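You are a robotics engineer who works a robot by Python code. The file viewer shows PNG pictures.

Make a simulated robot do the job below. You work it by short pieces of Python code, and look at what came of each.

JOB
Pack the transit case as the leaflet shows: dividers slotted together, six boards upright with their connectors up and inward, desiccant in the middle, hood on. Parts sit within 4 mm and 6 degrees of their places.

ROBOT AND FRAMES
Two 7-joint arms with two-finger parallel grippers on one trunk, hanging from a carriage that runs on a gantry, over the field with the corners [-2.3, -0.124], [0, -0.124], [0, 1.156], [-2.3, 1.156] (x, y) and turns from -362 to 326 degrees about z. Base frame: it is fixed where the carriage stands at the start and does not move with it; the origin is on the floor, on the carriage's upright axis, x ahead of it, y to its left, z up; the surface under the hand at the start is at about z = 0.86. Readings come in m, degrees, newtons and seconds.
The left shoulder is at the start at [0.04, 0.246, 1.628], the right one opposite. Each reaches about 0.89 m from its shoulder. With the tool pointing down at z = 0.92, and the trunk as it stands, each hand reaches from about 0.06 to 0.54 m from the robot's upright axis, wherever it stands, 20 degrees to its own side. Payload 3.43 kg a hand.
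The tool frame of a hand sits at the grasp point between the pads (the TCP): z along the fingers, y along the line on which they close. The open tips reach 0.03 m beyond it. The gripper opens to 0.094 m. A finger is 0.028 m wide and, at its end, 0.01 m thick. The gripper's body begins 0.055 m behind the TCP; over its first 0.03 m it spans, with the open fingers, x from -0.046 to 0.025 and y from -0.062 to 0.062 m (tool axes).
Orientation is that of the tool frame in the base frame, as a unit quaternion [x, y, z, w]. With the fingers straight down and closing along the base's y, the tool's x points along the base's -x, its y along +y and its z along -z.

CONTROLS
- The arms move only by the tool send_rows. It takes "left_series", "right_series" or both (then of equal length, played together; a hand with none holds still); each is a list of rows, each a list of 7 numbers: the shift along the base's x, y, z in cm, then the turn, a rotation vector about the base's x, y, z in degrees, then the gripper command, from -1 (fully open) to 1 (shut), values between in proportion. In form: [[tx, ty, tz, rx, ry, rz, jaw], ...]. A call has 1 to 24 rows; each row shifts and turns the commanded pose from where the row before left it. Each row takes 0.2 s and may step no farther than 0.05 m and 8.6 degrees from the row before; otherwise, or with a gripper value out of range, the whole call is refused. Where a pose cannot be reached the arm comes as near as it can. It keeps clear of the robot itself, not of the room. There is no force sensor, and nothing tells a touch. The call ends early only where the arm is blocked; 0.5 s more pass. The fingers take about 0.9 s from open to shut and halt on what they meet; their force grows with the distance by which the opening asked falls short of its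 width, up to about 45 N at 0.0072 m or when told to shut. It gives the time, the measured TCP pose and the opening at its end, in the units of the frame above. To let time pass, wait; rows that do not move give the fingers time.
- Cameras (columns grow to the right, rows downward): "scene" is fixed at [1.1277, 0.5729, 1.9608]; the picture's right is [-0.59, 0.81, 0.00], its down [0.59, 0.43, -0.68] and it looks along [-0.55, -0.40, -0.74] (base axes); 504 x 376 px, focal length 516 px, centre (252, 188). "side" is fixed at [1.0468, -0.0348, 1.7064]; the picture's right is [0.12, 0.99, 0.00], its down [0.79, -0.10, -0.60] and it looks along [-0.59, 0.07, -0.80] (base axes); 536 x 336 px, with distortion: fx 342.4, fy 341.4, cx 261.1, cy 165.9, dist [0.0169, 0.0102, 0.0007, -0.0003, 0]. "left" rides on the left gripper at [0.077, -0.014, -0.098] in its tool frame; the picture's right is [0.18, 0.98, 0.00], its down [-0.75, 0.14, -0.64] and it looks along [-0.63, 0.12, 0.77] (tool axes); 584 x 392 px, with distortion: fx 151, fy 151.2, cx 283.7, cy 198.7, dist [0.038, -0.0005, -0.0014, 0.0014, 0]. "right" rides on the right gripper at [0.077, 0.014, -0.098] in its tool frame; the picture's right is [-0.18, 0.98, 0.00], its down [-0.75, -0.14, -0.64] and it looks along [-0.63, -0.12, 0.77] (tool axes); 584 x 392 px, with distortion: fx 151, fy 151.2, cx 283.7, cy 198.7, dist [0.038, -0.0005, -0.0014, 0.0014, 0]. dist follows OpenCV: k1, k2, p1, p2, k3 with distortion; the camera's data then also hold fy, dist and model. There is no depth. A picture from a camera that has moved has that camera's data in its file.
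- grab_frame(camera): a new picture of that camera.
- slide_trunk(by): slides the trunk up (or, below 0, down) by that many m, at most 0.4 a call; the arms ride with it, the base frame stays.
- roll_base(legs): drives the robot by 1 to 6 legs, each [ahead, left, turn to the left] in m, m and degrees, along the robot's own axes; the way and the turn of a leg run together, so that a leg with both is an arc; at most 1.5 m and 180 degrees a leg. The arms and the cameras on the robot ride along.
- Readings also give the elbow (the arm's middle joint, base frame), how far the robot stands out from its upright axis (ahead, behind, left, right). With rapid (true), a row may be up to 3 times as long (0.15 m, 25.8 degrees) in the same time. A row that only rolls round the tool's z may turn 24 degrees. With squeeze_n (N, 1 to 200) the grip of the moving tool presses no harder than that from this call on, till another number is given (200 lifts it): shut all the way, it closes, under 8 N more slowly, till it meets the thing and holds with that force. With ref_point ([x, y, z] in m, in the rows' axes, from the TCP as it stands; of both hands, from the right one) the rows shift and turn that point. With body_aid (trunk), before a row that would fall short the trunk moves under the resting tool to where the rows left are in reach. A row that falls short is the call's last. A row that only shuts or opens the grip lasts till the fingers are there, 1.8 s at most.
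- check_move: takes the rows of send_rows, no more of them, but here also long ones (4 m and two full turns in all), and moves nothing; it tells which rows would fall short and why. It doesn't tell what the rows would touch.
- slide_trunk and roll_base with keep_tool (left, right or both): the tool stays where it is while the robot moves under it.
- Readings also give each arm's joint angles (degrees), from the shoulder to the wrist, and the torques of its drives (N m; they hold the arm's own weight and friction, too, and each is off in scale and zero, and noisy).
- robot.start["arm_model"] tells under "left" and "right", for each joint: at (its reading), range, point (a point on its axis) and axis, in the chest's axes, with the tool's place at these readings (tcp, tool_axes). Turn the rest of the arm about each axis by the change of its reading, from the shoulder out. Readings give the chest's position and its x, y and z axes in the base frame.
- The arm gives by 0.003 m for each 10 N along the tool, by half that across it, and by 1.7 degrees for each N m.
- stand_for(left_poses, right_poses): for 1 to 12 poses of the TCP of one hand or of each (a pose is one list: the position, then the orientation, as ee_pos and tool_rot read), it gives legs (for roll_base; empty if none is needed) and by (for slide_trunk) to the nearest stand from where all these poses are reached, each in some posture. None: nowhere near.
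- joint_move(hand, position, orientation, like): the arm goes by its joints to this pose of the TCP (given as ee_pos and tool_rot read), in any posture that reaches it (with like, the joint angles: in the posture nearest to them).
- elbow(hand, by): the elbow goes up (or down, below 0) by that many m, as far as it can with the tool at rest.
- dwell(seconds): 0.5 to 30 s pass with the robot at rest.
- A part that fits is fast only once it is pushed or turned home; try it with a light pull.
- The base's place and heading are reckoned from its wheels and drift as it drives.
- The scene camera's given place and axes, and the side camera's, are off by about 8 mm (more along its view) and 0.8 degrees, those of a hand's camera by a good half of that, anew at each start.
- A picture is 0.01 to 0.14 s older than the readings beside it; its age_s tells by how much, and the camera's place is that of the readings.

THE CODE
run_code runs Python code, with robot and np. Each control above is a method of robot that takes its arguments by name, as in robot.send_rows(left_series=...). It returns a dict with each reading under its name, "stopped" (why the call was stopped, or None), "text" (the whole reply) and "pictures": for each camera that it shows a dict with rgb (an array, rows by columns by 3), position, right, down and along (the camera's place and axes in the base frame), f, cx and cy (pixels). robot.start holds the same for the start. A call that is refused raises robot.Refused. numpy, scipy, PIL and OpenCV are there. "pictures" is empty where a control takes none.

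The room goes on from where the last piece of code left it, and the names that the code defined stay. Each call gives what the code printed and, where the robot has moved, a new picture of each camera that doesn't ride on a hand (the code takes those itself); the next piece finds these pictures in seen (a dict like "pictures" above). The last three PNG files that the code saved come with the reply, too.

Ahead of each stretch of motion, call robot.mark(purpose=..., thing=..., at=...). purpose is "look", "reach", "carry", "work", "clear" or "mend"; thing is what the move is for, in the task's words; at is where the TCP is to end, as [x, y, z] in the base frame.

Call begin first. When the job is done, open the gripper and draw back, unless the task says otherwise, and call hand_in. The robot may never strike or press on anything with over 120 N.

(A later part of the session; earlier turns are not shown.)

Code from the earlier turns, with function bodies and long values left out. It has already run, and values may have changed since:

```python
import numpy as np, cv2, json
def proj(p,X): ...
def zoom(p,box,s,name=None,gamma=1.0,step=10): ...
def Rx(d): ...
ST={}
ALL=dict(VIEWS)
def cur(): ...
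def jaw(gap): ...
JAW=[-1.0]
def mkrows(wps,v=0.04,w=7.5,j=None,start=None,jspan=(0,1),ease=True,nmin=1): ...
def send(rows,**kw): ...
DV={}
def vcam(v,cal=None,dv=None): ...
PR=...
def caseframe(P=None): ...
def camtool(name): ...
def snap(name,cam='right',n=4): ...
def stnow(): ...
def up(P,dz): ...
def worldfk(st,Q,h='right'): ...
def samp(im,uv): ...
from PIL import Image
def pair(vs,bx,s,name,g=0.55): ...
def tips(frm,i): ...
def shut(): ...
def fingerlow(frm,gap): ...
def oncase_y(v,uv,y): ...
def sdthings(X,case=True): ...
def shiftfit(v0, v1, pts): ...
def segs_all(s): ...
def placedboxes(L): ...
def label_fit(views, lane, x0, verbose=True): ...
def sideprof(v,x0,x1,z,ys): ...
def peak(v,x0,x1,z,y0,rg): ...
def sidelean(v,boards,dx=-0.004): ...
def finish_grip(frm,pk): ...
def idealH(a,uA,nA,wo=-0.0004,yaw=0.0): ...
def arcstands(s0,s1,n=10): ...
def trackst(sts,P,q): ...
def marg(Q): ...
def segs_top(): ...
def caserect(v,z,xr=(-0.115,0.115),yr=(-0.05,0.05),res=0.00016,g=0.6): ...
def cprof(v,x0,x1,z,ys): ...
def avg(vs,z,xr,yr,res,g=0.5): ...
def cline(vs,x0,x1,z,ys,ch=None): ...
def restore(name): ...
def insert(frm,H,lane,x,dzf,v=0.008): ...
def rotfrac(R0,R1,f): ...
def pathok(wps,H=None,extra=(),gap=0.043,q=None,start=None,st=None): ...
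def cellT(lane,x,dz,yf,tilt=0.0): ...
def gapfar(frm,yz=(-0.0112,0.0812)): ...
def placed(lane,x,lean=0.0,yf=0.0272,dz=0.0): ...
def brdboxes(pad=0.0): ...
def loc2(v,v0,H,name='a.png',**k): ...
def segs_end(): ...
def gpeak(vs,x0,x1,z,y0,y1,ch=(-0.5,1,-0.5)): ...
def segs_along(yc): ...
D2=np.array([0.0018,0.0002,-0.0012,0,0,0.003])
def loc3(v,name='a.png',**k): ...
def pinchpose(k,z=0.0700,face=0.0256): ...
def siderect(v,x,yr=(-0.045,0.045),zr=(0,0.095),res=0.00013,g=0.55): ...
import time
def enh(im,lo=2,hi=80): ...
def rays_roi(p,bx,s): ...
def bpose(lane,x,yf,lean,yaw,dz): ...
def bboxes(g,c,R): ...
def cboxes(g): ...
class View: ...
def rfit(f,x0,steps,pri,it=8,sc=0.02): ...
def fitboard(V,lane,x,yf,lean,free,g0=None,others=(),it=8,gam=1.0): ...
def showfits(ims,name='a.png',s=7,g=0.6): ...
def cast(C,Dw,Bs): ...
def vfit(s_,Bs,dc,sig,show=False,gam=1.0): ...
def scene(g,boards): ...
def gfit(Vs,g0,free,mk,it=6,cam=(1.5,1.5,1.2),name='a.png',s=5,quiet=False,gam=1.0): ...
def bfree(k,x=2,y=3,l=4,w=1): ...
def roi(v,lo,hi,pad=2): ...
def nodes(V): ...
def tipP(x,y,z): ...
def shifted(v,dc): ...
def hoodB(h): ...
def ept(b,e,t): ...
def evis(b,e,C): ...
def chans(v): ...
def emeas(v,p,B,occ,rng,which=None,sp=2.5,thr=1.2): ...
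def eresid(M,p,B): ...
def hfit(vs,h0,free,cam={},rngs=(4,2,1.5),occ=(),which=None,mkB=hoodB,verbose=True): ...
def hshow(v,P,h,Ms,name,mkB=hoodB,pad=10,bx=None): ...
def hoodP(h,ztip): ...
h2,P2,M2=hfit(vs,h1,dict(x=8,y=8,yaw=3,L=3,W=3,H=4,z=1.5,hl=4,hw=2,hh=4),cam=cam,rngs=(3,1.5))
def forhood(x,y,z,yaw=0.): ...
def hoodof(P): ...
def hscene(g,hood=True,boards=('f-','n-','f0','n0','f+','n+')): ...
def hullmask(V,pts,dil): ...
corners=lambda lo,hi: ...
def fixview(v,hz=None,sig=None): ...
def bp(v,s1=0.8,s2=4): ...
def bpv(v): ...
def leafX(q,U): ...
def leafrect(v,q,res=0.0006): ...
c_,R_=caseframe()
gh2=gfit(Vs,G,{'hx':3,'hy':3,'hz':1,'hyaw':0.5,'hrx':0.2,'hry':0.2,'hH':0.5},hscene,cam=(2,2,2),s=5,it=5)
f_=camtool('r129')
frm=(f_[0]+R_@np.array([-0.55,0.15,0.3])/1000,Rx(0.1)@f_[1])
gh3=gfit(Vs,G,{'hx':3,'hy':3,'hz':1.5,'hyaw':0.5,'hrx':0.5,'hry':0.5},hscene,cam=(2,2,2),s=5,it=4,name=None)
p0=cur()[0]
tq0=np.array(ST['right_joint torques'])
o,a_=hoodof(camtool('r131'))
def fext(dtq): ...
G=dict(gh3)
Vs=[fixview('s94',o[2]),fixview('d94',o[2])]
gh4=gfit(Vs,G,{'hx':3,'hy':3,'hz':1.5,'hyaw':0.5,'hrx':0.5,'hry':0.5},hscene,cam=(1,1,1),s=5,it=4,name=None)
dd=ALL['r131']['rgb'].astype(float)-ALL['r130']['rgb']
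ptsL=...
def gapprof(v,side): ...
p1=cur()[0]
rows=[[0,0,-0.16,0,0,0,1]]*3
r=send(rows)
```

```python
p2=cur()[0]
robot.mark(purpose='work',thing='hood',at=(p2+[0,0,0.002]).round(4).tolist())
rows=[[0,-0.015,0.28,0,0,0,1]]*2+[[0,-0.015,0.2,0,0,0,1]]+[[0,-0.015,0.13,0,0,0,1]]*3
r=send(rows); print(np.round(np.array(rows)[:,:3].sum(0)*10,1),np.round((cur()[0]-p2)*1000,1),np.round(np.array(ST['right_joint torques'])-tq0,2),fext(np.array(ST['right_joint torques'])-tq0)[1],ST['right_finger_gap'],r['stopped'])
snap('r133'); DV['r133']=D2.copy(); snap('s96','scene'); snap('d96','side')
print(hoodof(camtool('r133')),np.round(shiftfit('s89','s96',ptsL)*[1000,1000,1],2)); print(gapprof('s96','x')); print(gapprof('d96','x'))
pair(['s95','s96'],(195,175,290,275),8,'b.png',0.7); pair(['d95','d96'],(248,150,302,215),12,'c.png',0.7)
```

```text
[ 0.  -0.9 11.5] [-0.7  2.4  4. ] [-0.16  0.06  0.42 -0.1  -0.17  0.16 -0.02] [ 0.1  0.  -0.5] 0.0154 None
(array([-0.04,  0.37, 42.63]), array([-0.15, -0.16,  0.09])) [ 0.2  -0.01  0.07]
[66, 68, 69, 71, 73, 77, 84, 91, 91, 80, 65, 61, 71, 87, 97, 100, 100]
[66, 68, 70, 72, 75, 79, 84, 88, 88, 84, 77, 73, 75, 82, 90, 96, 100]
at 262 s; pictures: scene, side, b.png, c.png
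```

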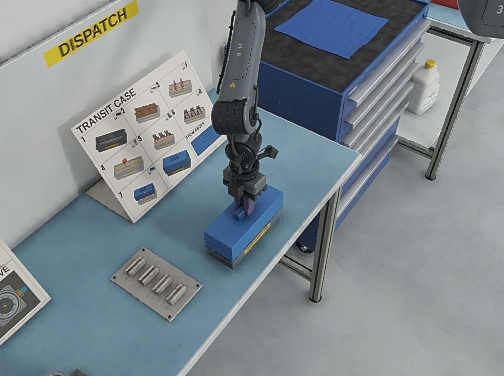

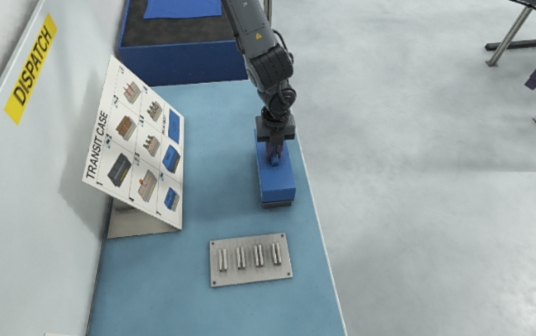

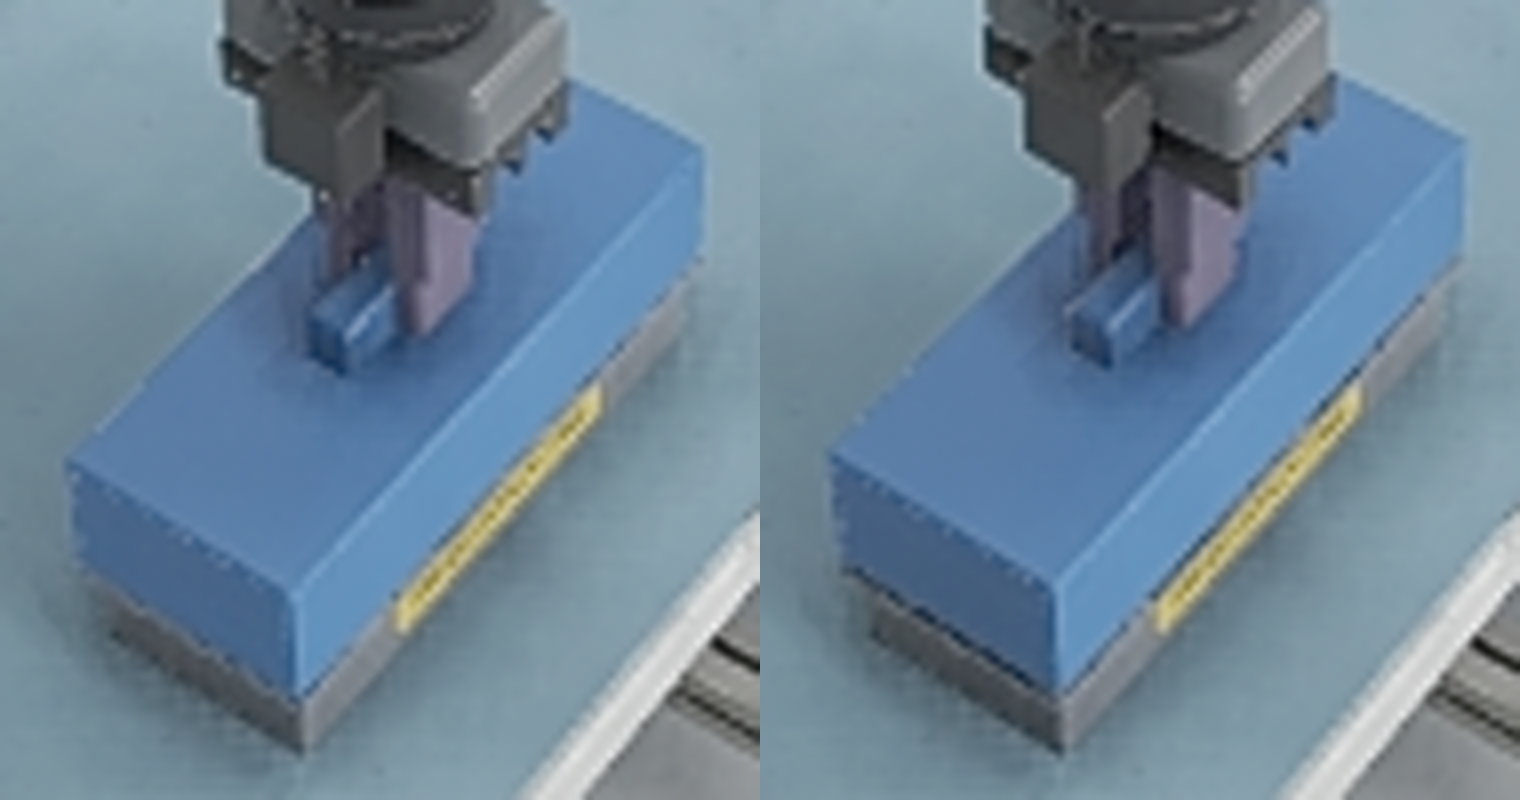

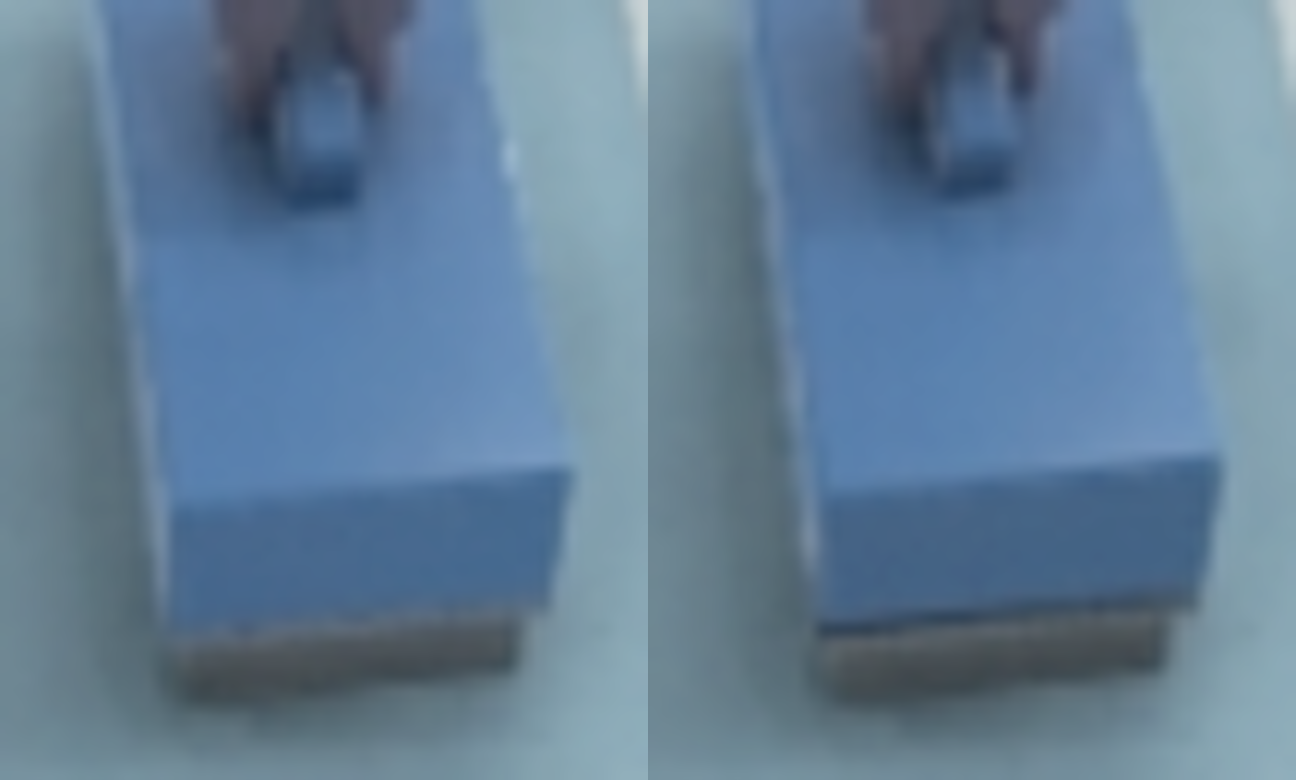

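```python
p3=cur()[0]
robot.mark(purpose='work',thing='hood',at=(p3+[0,0,0.010]).round(4).tolist())
rows=[[0.004,-0.008,0.25,0,0,0,1]]*4
r=send(rows); print(np.round(np.array(rows)[:,:3].sum(0)*10,1),np.round((cur()[0]-p3)*1000,1),fext(np.array(ST['right_joint torques'])-tq0)[1],r['stopped'])
snap('r134'); DV['r134']=D2.copy(); snap('s97','scene'); snap('d97','side')
o,a_=hoodof(camtool('r134')); print(o,a_,np.round(shiftfit('s89','s97',ptsL)*[1000,1000,1],2))
G=dict(gh2); G.update(hx=o[0]-0.5,hy=o[1],hz=o[2]+0.7,hyaw=a_[2],hrx=a_[0]+0.3,hry=a_[1])
Vs=[fixview('s97',o[2]),fixview('d97',o[2])]
gh5=gfit(Vs,G,{'hx':3,'hy':3,'hz':1,'hyaw':0.5,'hrx':0.2,'hry':0.2},hscene,cam=(2,2,2),s=5,it=4,name=None)
pair(['s92','s97'],(195,175,290,275),8,'b.png',0.7)
zoom(ALL['r128'],(80,165,200,245),11,'a.png',0.8,20)
```

```text
[ 0.2 -0.3 10. ] [ 0.  -1.9  8.8] [-1.1 -0.5  0.8] None
[-0.59 -1.01 51.4 ] [-0.19 -0.17  0.11] [ 0.18  0.2  -0.02]
['s97', 'd97'] cost 1286 hx -0.70(0.3) hy -0.90(0.2) hz 53.11(0.3) hyaw 0.13(0.1) hrx 0.27(0.1) hry -0.13(0.1) cam [[0.6, -0.1, -0.0], [-0.1, 0.6, 0.3]]
at 263 s; pictures: scene, side, b.png, a.png
```

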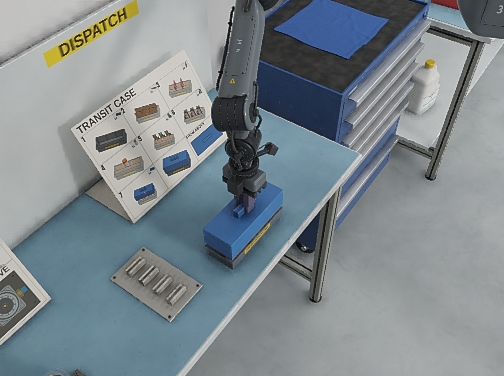

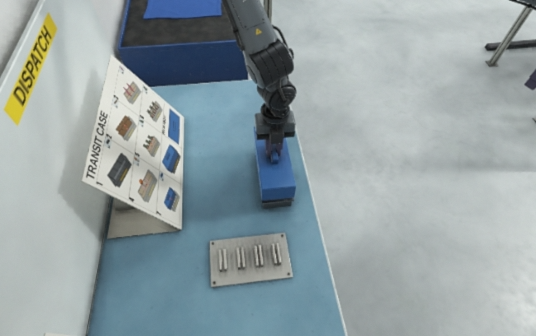

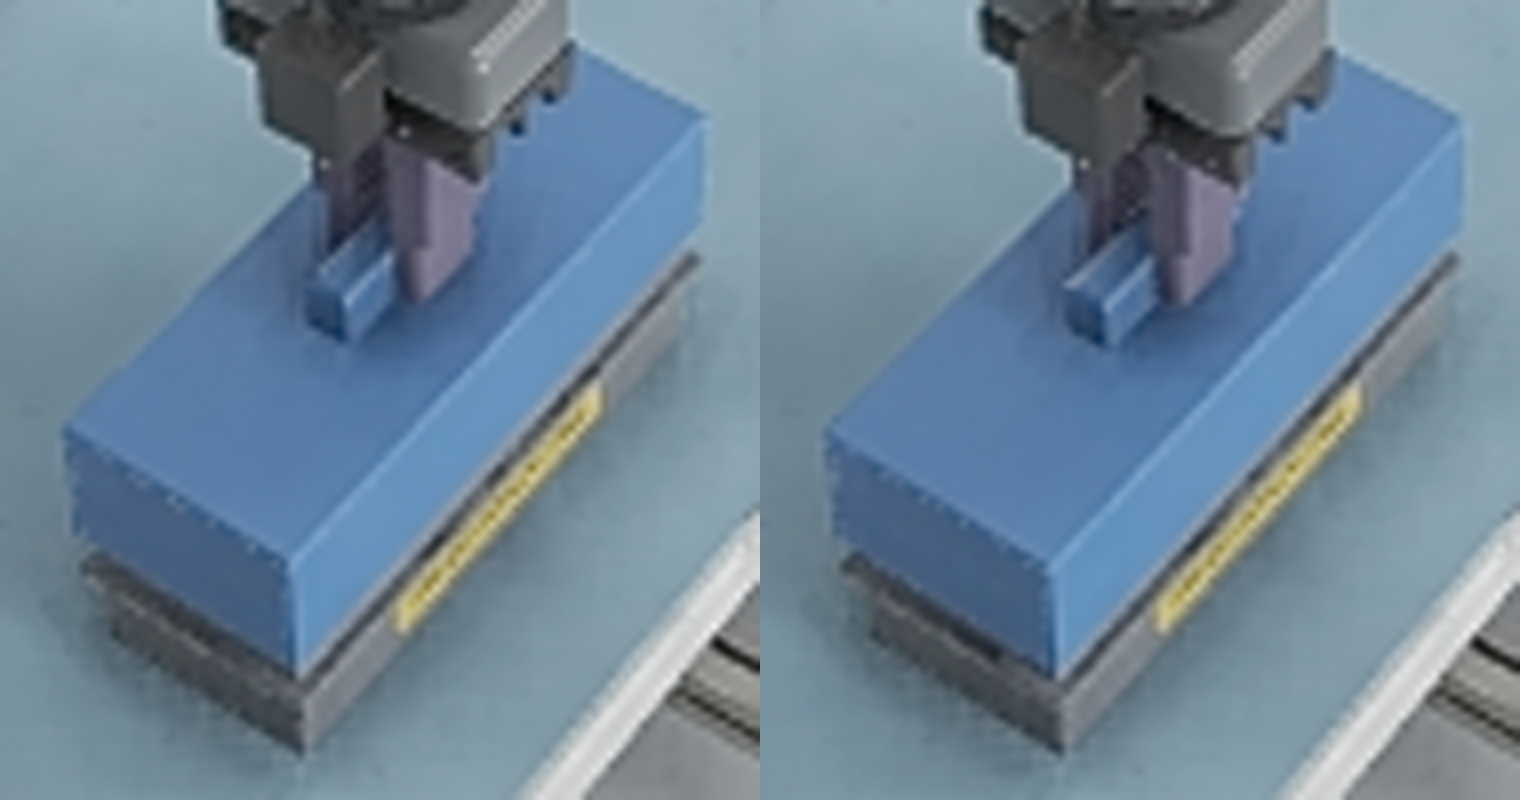

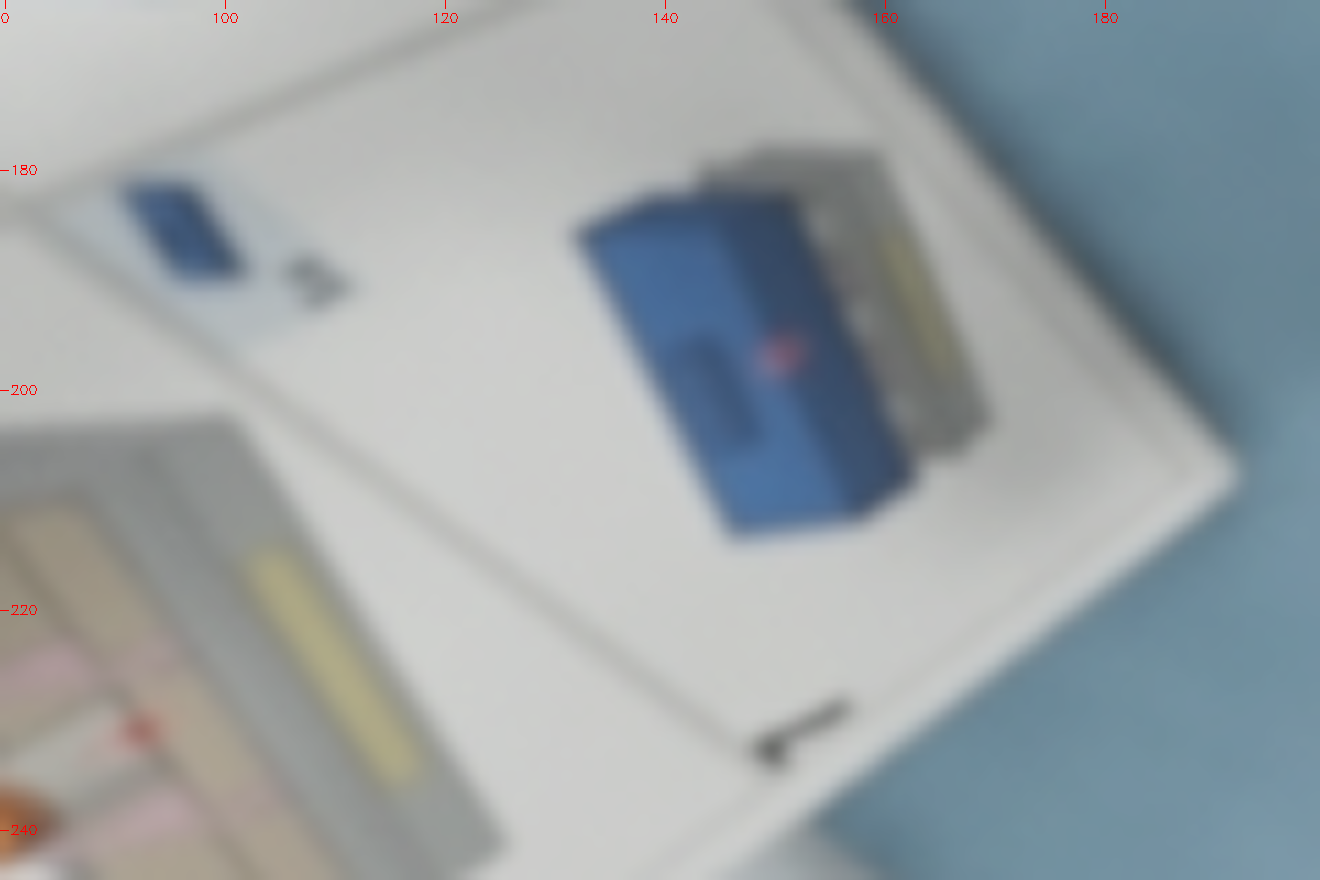

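```python
p4=cur()[0]
robot.mark(purpose='work',thing='hood',at=p2.round(4).tolist())
rows=[[0.015,0.02,-0.15,0,0,0,1]]*2+[[0,0,-0.18,0,0,0,1]]*3
r=send(rows); d=(cur()[0]-p4)*1000; F=fext(np.array(ST['right_joint torques'])-tq0)[1]; print(np.round(d,1),F,r['stopped'])
if d[2]<-6.5 and F[2]<5:
    left=(cur()[0][2]-p2[2])*100; n1=max(2,int(round(left/0.17)))
    rows=[[0,0,-left/n1,0,0,0,1]]*n1+[[0,0,-0.2,0,0,0,1]]+[[0,0,-0.33,0,0,0,1]]*4
    r=send(rows); print(left,np.round((cur()[0]-p2)*1000,1),fext(np.array(ST['right_joint torques'])-tq0)[1],ST['right_finger_gap'],r['stopped'])
snap('r135'); DV['r135']=D2.copy(); snap('s98','scene'); snap('d98','side')
print(hoodof(camtool('r135')),np.round(shiftfit('s89','s98',ptsL)*[1000,1000,1],2)); print(gapprof('s98','x')); print(gapprof('d98','x'))
pair(['s95','s98'],(195,175,290,275),8,'b.png',0.7)
```

```text
[ 1.5  0.4 -7.7] [-0.9 -0.2  0.7] None
0.5099999999999993 [ 1.5 -0.4 -4. ] [-7.3  0.8 29.7] 0.0156 None
(array([ 2.06, -1.96, 35.26]), array([-0.13,  0.03,  0.01])) [ 0.7  -0.19  0.2 ]
[66, 68, 69, 70, 71, 75, 82, 91, 98, 100, 99, 97, 97, 98, 99, 100, 100]
[66, 68, 70, 72, 75, 78, 83, 89, 95, 97, 98, 98, 98, 98, 99, 99, 100]
at 266 s; pictures: scene, side, b.png
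```

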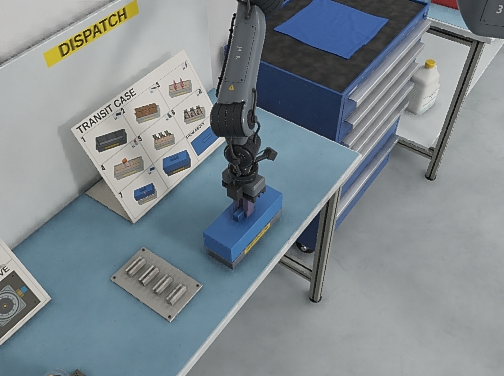

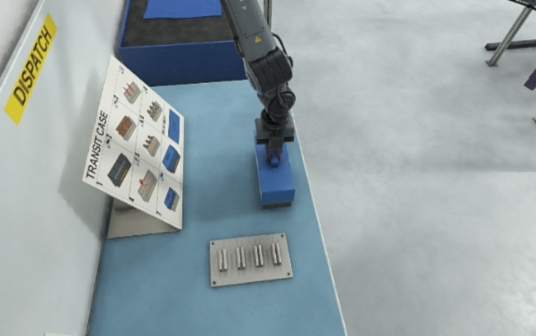

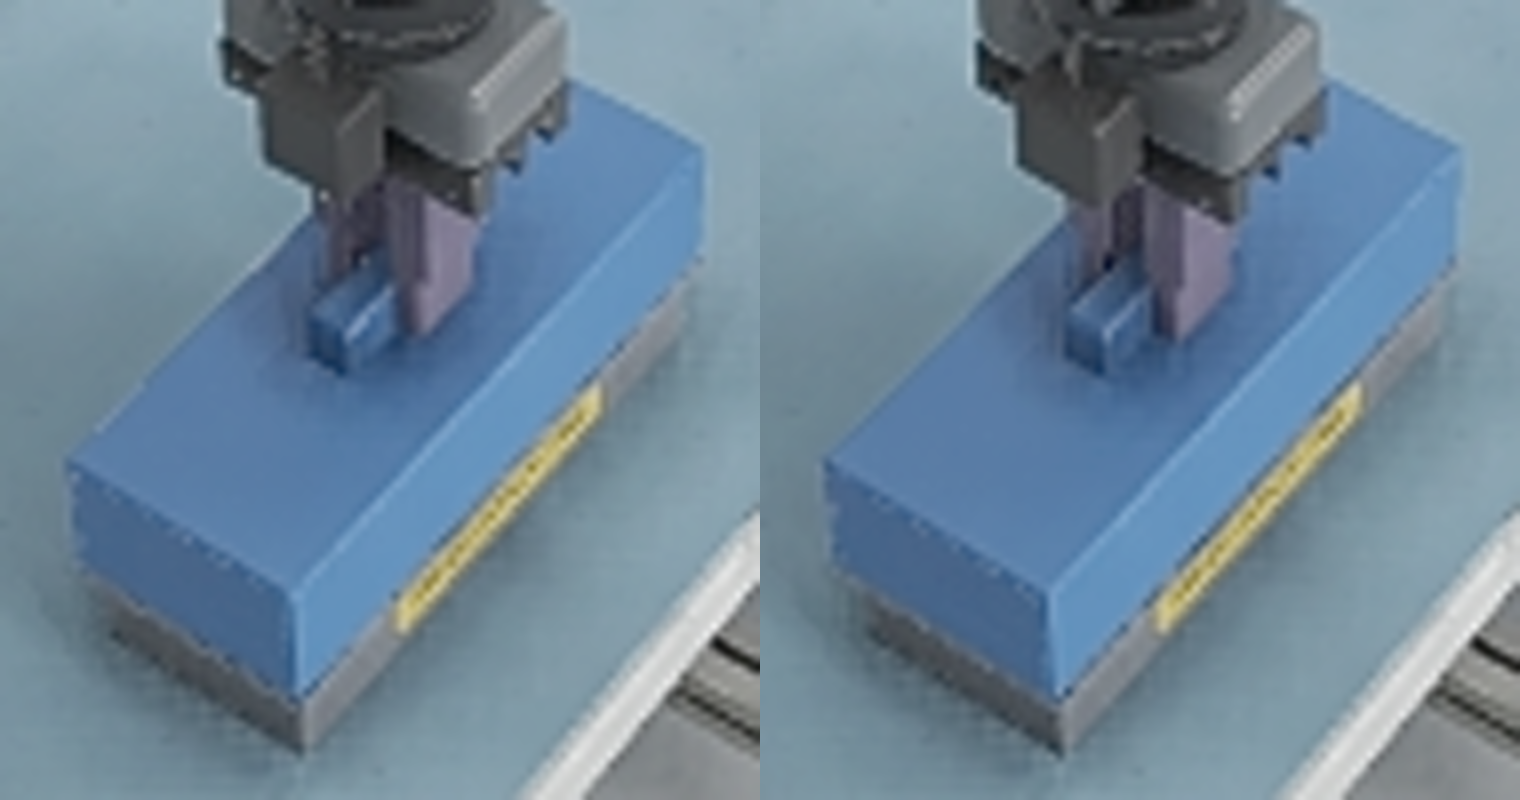

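```python
p5=cur()[0]
robot.mark(purpose='work',thing='hood',at=(p5+[0,0,0.002]).round(4).tolist())
rows=[[0,-0.015,0.35,0,0,0,1]]*2+[[0,-0.015,0.25,0,0,0,1]]+[[0,-0.015,0.11,0,0,0,1]]*3
r=send(rows); print(np.round(np.array(rows)[:,:3].sum(0)*10,1),np.round((cur()[0]-p5)*1000,1),fext(np.array(ST['right_joint torques'])-tq0)[1],ST['right_finger_gap'],r['stopped'])
snap('r136'); DV['r136']=D2.copy(); snap('s99','scene'); snap('d99','side')
print(hoodof(camtool('r136')),np.round(shiftfit('s89','s99',ptsL)*[1000,1000,1],2)); print(gapprof('s99','x')); print(gapprof('d99','x'))
pair(['s98','s99'],(195,175,290,275),8,'b.png',0.7); pair(['d98','d99'],(248,150,302,215),12,'c.png',0.7)
```

```text
[ 0.  -0.9 12.8] [-3.  -1.2  2. ] [-0.1  0.2  0.1] 0.0154 None
(array([-0.06, -2.13, 36.58]), array([-0.15, -0.26,  0.15])) [ 0.44 -0.12  0.1 ]
[67, 69, 70, 71, 73, 77, 85, 92, 90, 78, 66, 67, 81, 93, 99, 100, 100]
[70, 72, 74, 76, 78, 81, 85, 88, 89, 85, 80, 78, 81, 88, 94, 98, 100]
at 268 s; pictures: scene, side, b.png, c.png
```

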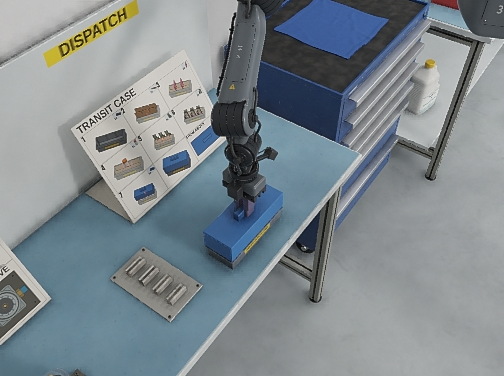

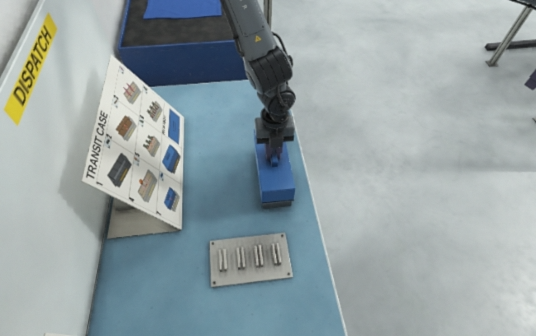

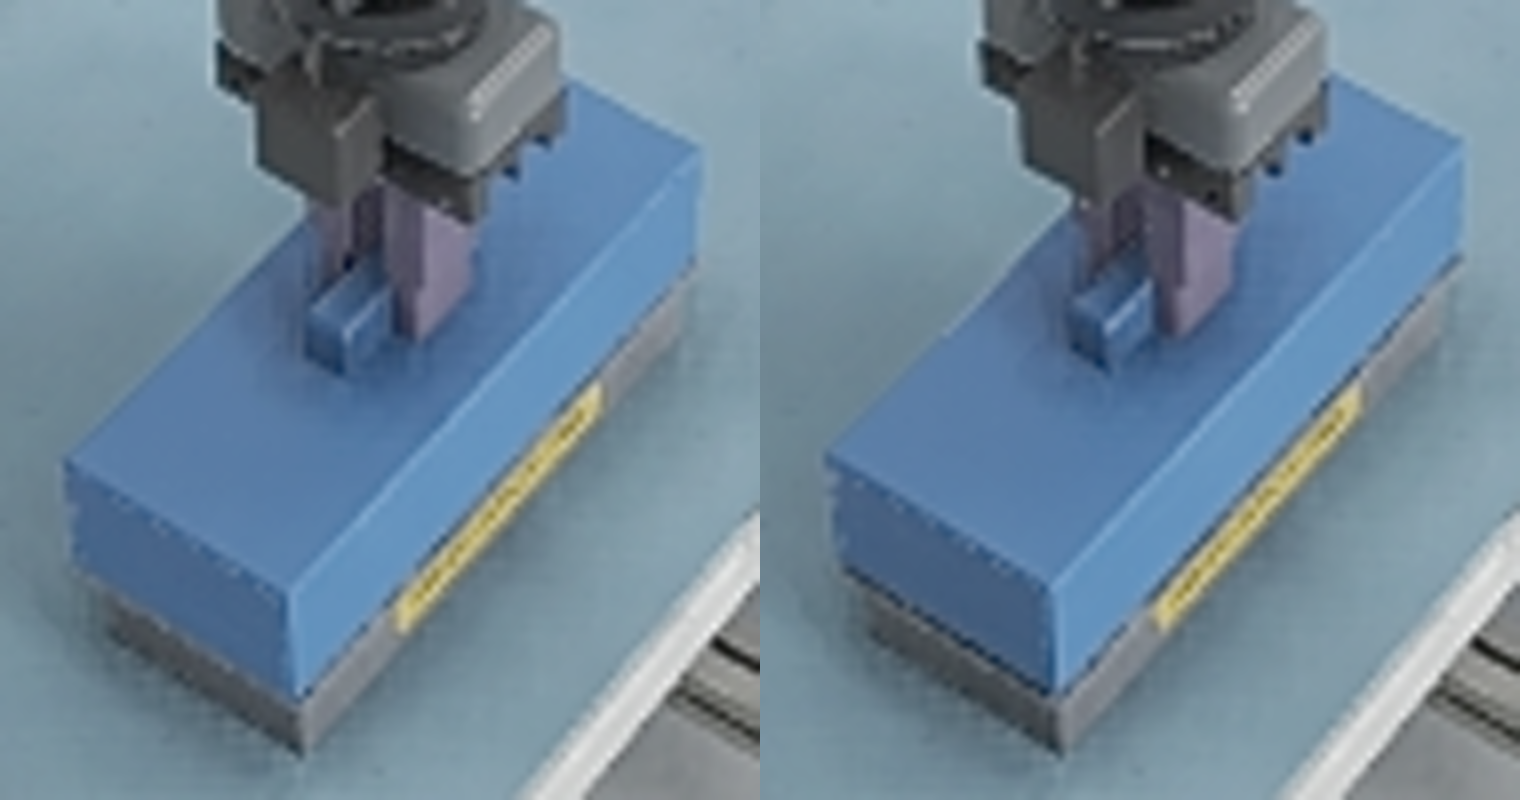

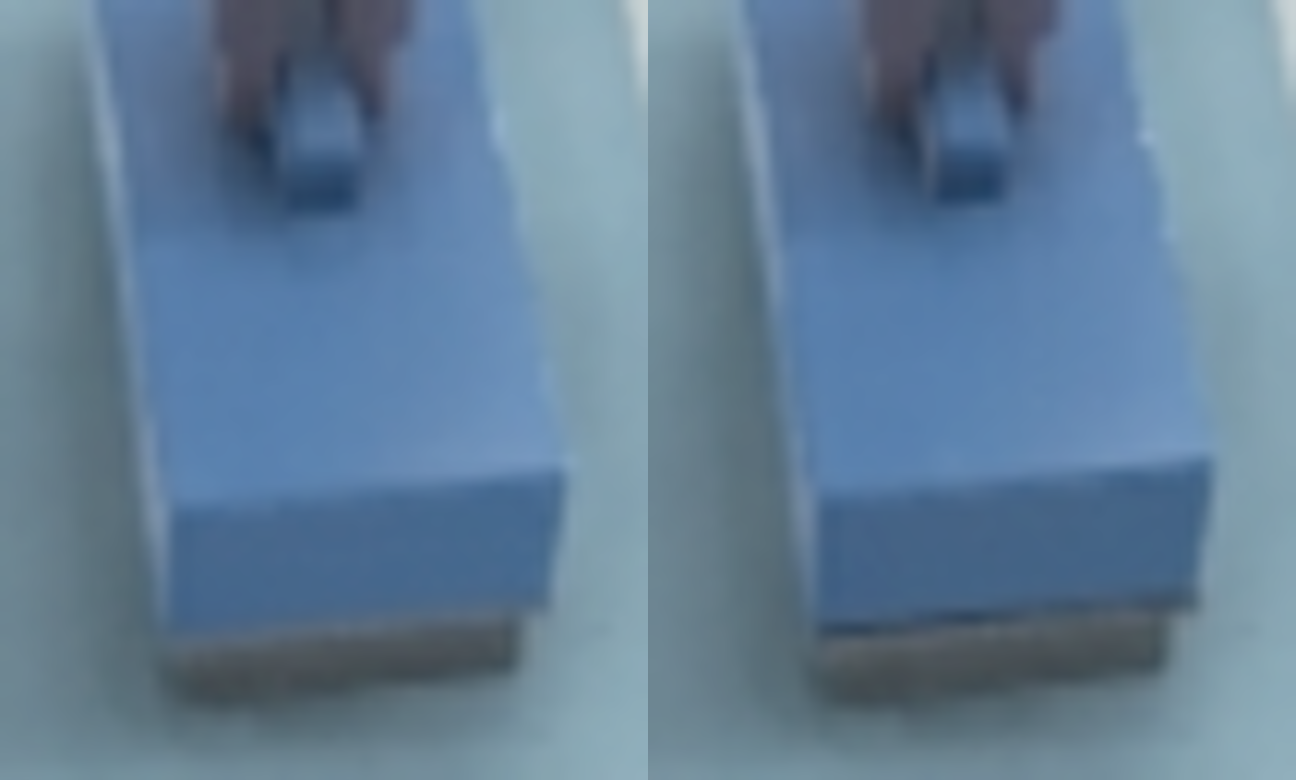

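```python
p6=cur()[0]
robot.mark(purpose='carry',thing='hood',at=(p6+[0,0.001,-0.002]).round(4).tolist())
rows=[[0,0.04,-0.08,0,0,0,1],[0,0.03,-0.09,0,0,0,1],[0,0,-0.1,0,0,0,1]]
r=send(rows); print(np.round((cur()[0]-p6)*1000,1),fext(np.array(ST['right_joint torques'])-tq0)[1],r['stopped'])
snap('r137'); DV['r137']=D2.copy(); snap('s100','scene'); snap('d100','side')
print(hoodof(camtool('r137')),np.round(shiftfit('s89','s100',ptsL)*[1000,1000,1],2)); print(gapprof('s100','x')); print(gapprof('d100','x'))
pair(['s95','s100'],(195,175,290,275),8,'b.png',0.7)
```

```text
[ 1.6  2.1 -1.7] [-0.4 -0.5  4. ] None
(array([-0.02, -1.4 , 34.78]), array([-0.09, -0.02,  0.1 ])) [ 0.67 -0.28  0.23]
[69, 71, 73, 74, 75, 79, 87, 93, 92, 83, 74, 77, 88, 97, 100, 100, 100]
[68, 70, 72, 74, 77, 80, 85, 90, 93, 92, 90, 90, 93, 96, 98, 99, 100]
at 269 s; pictures: scene, side, b.png
```

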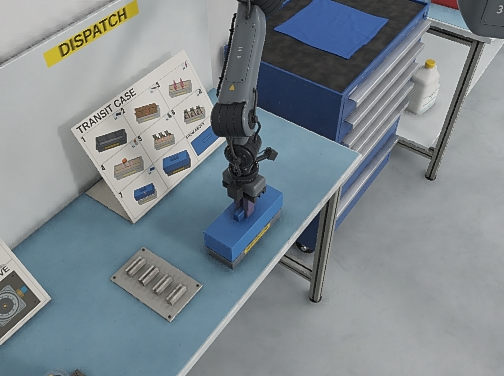

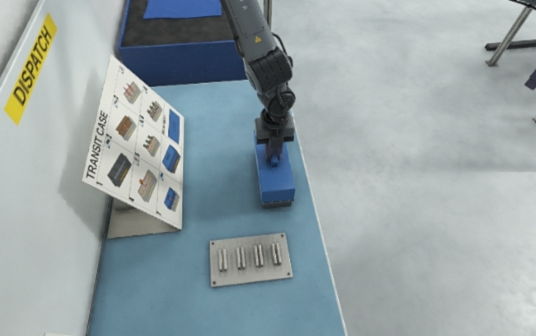

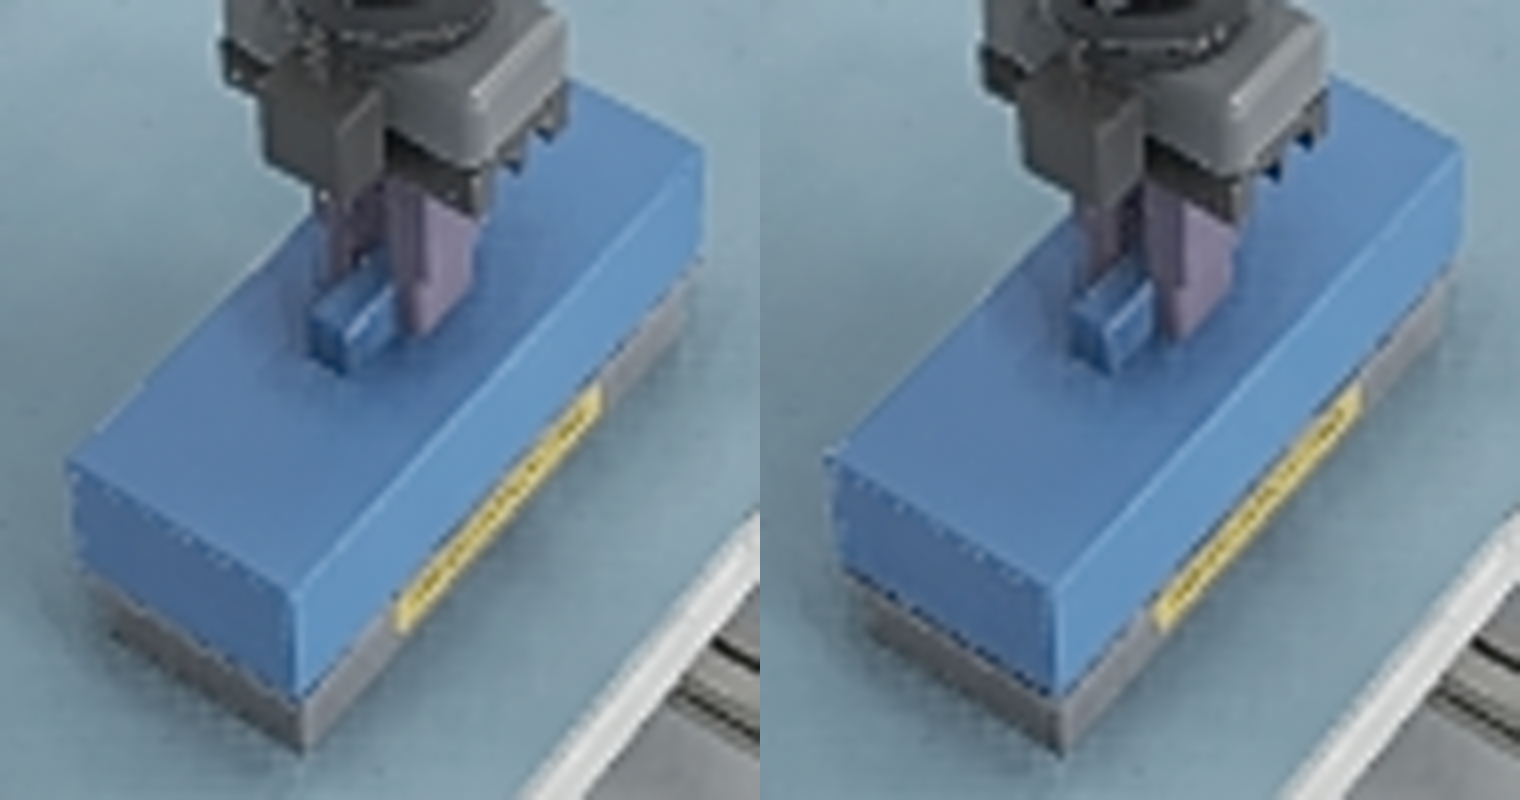

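```python
f0_=cur(); wps=[up(f0_,0.02),(f0_[0]+[-0.005,0.01,0.07],f0_[1]),(f0_[0]+[-0.07,0.11,0.13],f0_[1])]
if pathok(wps,gap=0.09):
    robot.mark(purpose='clear',thing='hood',at=wps[-1][0].round(4).tolist())
    rows=[[0,0,0,0,0,0,jaw(0.036)]]; JAW[0]=jaw(0.036)
    rows+=mkrows(wps,v=0.028,j=-1,jspan=(0.15,0.6))
    r=send(rows,squeeze_n=20); print(cur()[0],ST['right_finger_gap'],r['stopped'])
    time.sleep(0.5)
    snap('r138'); DV['r138']=D2.copy(); snap('s101','scene'); snap('d101','side')
    print(np.round(shiftfit('s89','s101',ptsL)*[1000,1000,1],2)); print(gapprof('s101','x')); print(gapprof('d101','x')); print(gapprof('s101','y'),gapprof('s95','y'))
    zoom(ALL['r138'],(0,0,584,392),2.6,'a.png',0.7,40)
    pair(['s95','s101'],(195,175,290,275),8,'b.png',0.7); pair(['d95','d101'],(245,120,305,215),10,'c.png',0.7)
```

```text
OK end q [  5.  85. -34. 124. -67. -21. 143.] marg [31, 30, 30, 30, 29, 28, 28, 26, 23, 17] {'case': [13, 16, 19, 21, 24, 27, 30, 37, 45, 53, 61, 69, 77, 87, 97, 107, 117, 127, 138]}
[0.4037 0.178  1.1161] 0.0937 None
[ 0.56 -0.56  0.35]
[68, 70, 71, 72, 74, 78, 85, 92, 91, 83, 78, 83, 91, 97, 99, 100, 100]
[67, 69, 71, 73, 76, 80, 85, 90, 93, 93, 91, 91, 94, 97, 99, 99, 100]
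[105, 101, 99, 100, 104, 107, 107, 103, 100, 97, 96, 97, 98, 99, 99, 100, 100] [103, 99, 98, 99, 103, 105, 102, 97, 92, 90, 91, 95, 98, 99, 100, 100, 100]
at 272 s; pictures: scene, side, a.png, b.png, c.png
```

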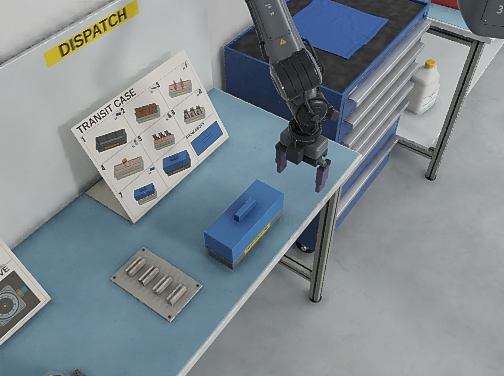

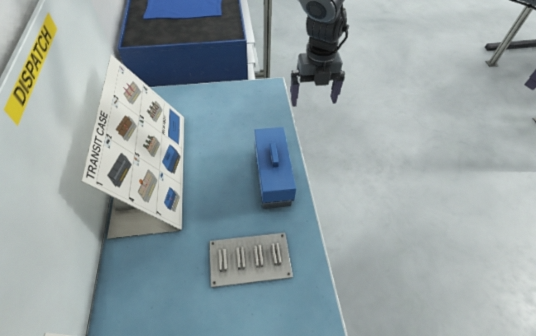

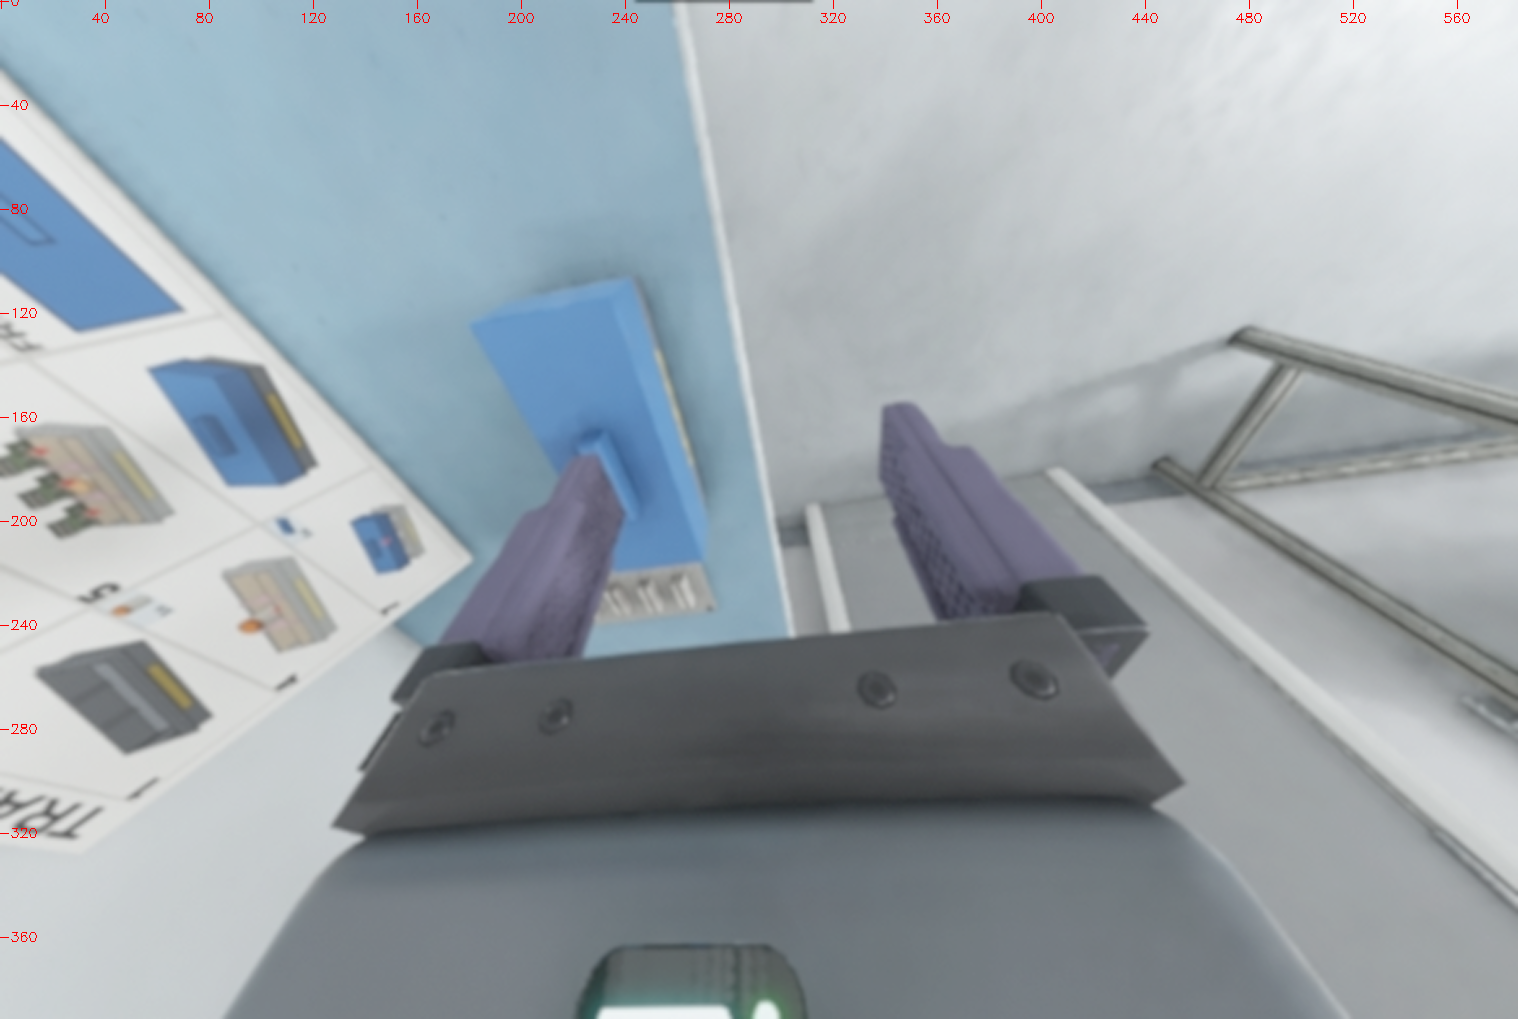

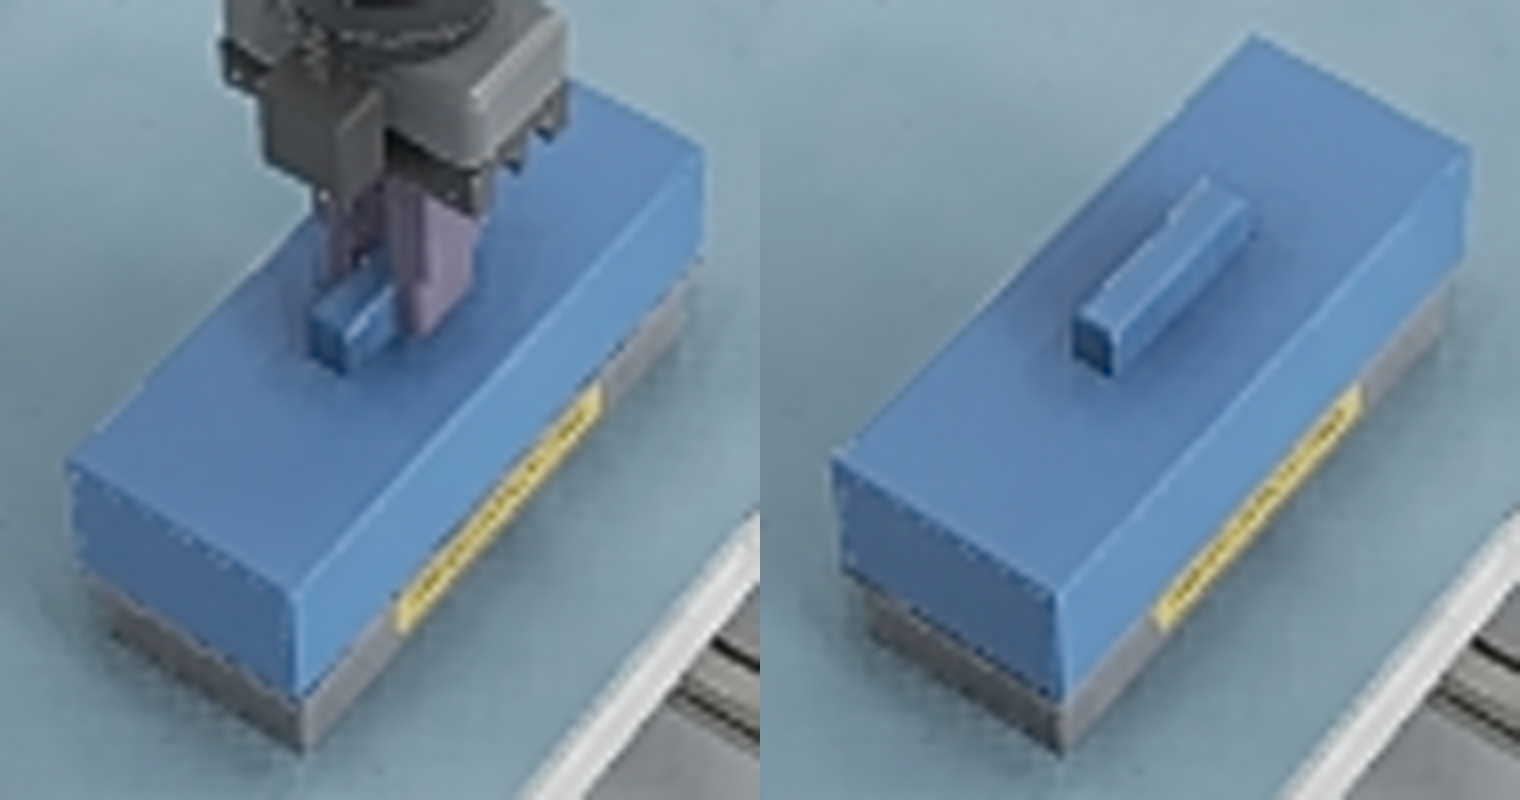

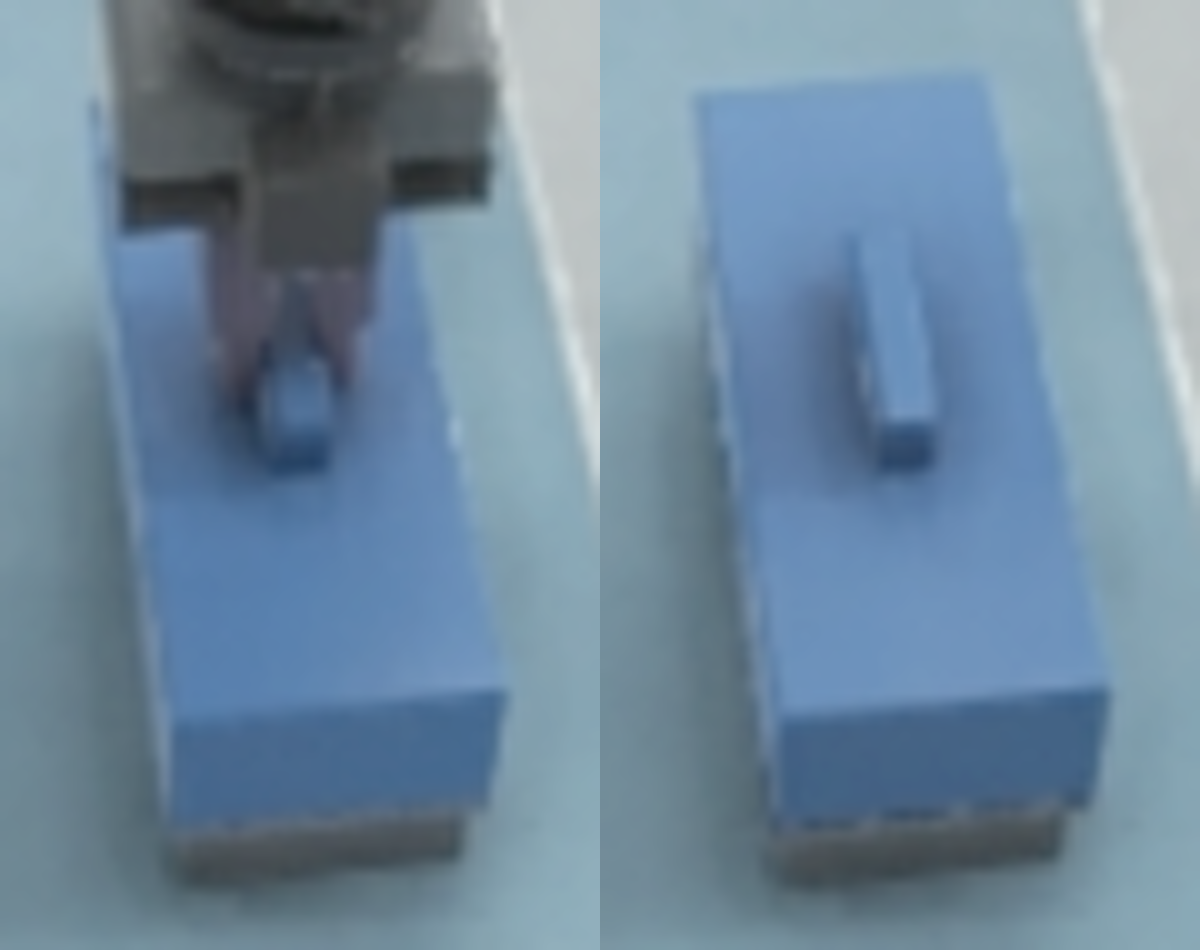

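```python
def fixview2(v):
    V=View(v,roi(v,(-110,-44,-2),(110,44,95),7),maskf=lambda V:hullmask(V,corners((-110,-44,-2),(110,44,95)),4 if v[0]=='s' else 3)&~hullmask(V,corners((-38,-12,93),(38,12,114)),1),fing=False); V.sig=0.6 if v[0]=='s' else 0.8; return V
G=dict(gh4); G.update(hx=-1,hy=0,hz=40.3,hyaw=0,hrx=0.3,hry=0,lz=38.5)
gf=gfit([fixview2('s101'),fixview2('d101')],G,{'hx':3,'hy':3,'hz':1.5,'hyaw':1,'hrx':1,'hry':1},hscene,cam=(1,1,1),s=5,it=5,name='a.png')
G=dict(gh4); G.update(lz=38.5)
gs=gfit([fixview('s95',39),fixview('d95',39)],G,{'hx':3,'hy':3,'hz':1.5,'hyaw':1,'hrx':1,'hry':1},hscene,cam=(1,1,1),s=5,it=5,name=None)
h0=dict(h2); h0.update(x=PR['kx']*1000-1,y=PR['ky']*1000,yaw=np.degrees(PR['kyaw']),z=39.3)
hf,Pf,Mf=hfit(['r138'],h0,dict(x=3,y=3,yaw=1,z=1.5,rx=1,ry=1),cam={'r138':[.7,.7,.7,.1,.1,.1]},rngs=(3,1.5)); print(hf['x']-PR['kx']*1000,hf['y']-PR['ky']*1000,hf['yaw']-np.degrees(PR['kyaw']))
Image.fromarray(np.hstack([cv2.resize(np.asarray(a),None,fx=1.6,fy=1.6,interpolation=cv2.INTER_CUBIC) for a in(robot.start['pictures']['scene']['rgb'],ALL['s101']['rgb'].astype(np.uint8))])).save('b.png')
```

```text
['s101', 'd101'] cost 2062 hx -1.15(0.2) hy 0.78(0.1) hz 41.40(0.2) hyaw 0.02(0.1) hrx 0.40(0.2) hry 0.11(0.1) cam [[0.1, -1.1, 0.2], [-0.0, 0.6, 0.0]]
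['s95', 'd95'] cost 1160 hx -0.99(0.3) hy -0.11(0.2) hz 40.75(0.3) hyaw -0.10(0.1) hrx 1.26(0.2) hry 0.26(0.2) cam [[0.6, -0.9, 0.8], [-0.8, 0.7, -0.3]]
x 475.21(0.89) y 69.21(0.96) yaw -0.55(0.23) z 38.54(0.84) rx 0.35(0.60) ry -0.25(0.34)
r138 [-0.05, -0.06, 0.17, -0.02, -0.0, -0.0] [('hox-+', 0.2), ('hox+-', 0.3), ('hox++', 0.6), ('hoy--', -0.2), ('hoy-+', -0.3), ('hoy++', -0.0), ('hoz--', 0.2), ('hoz++', -0.1)]
-0.12144715014323992 1.0334781990018485 -0.07071233239340113
at 272 s; pictures: a.png, b.png
```

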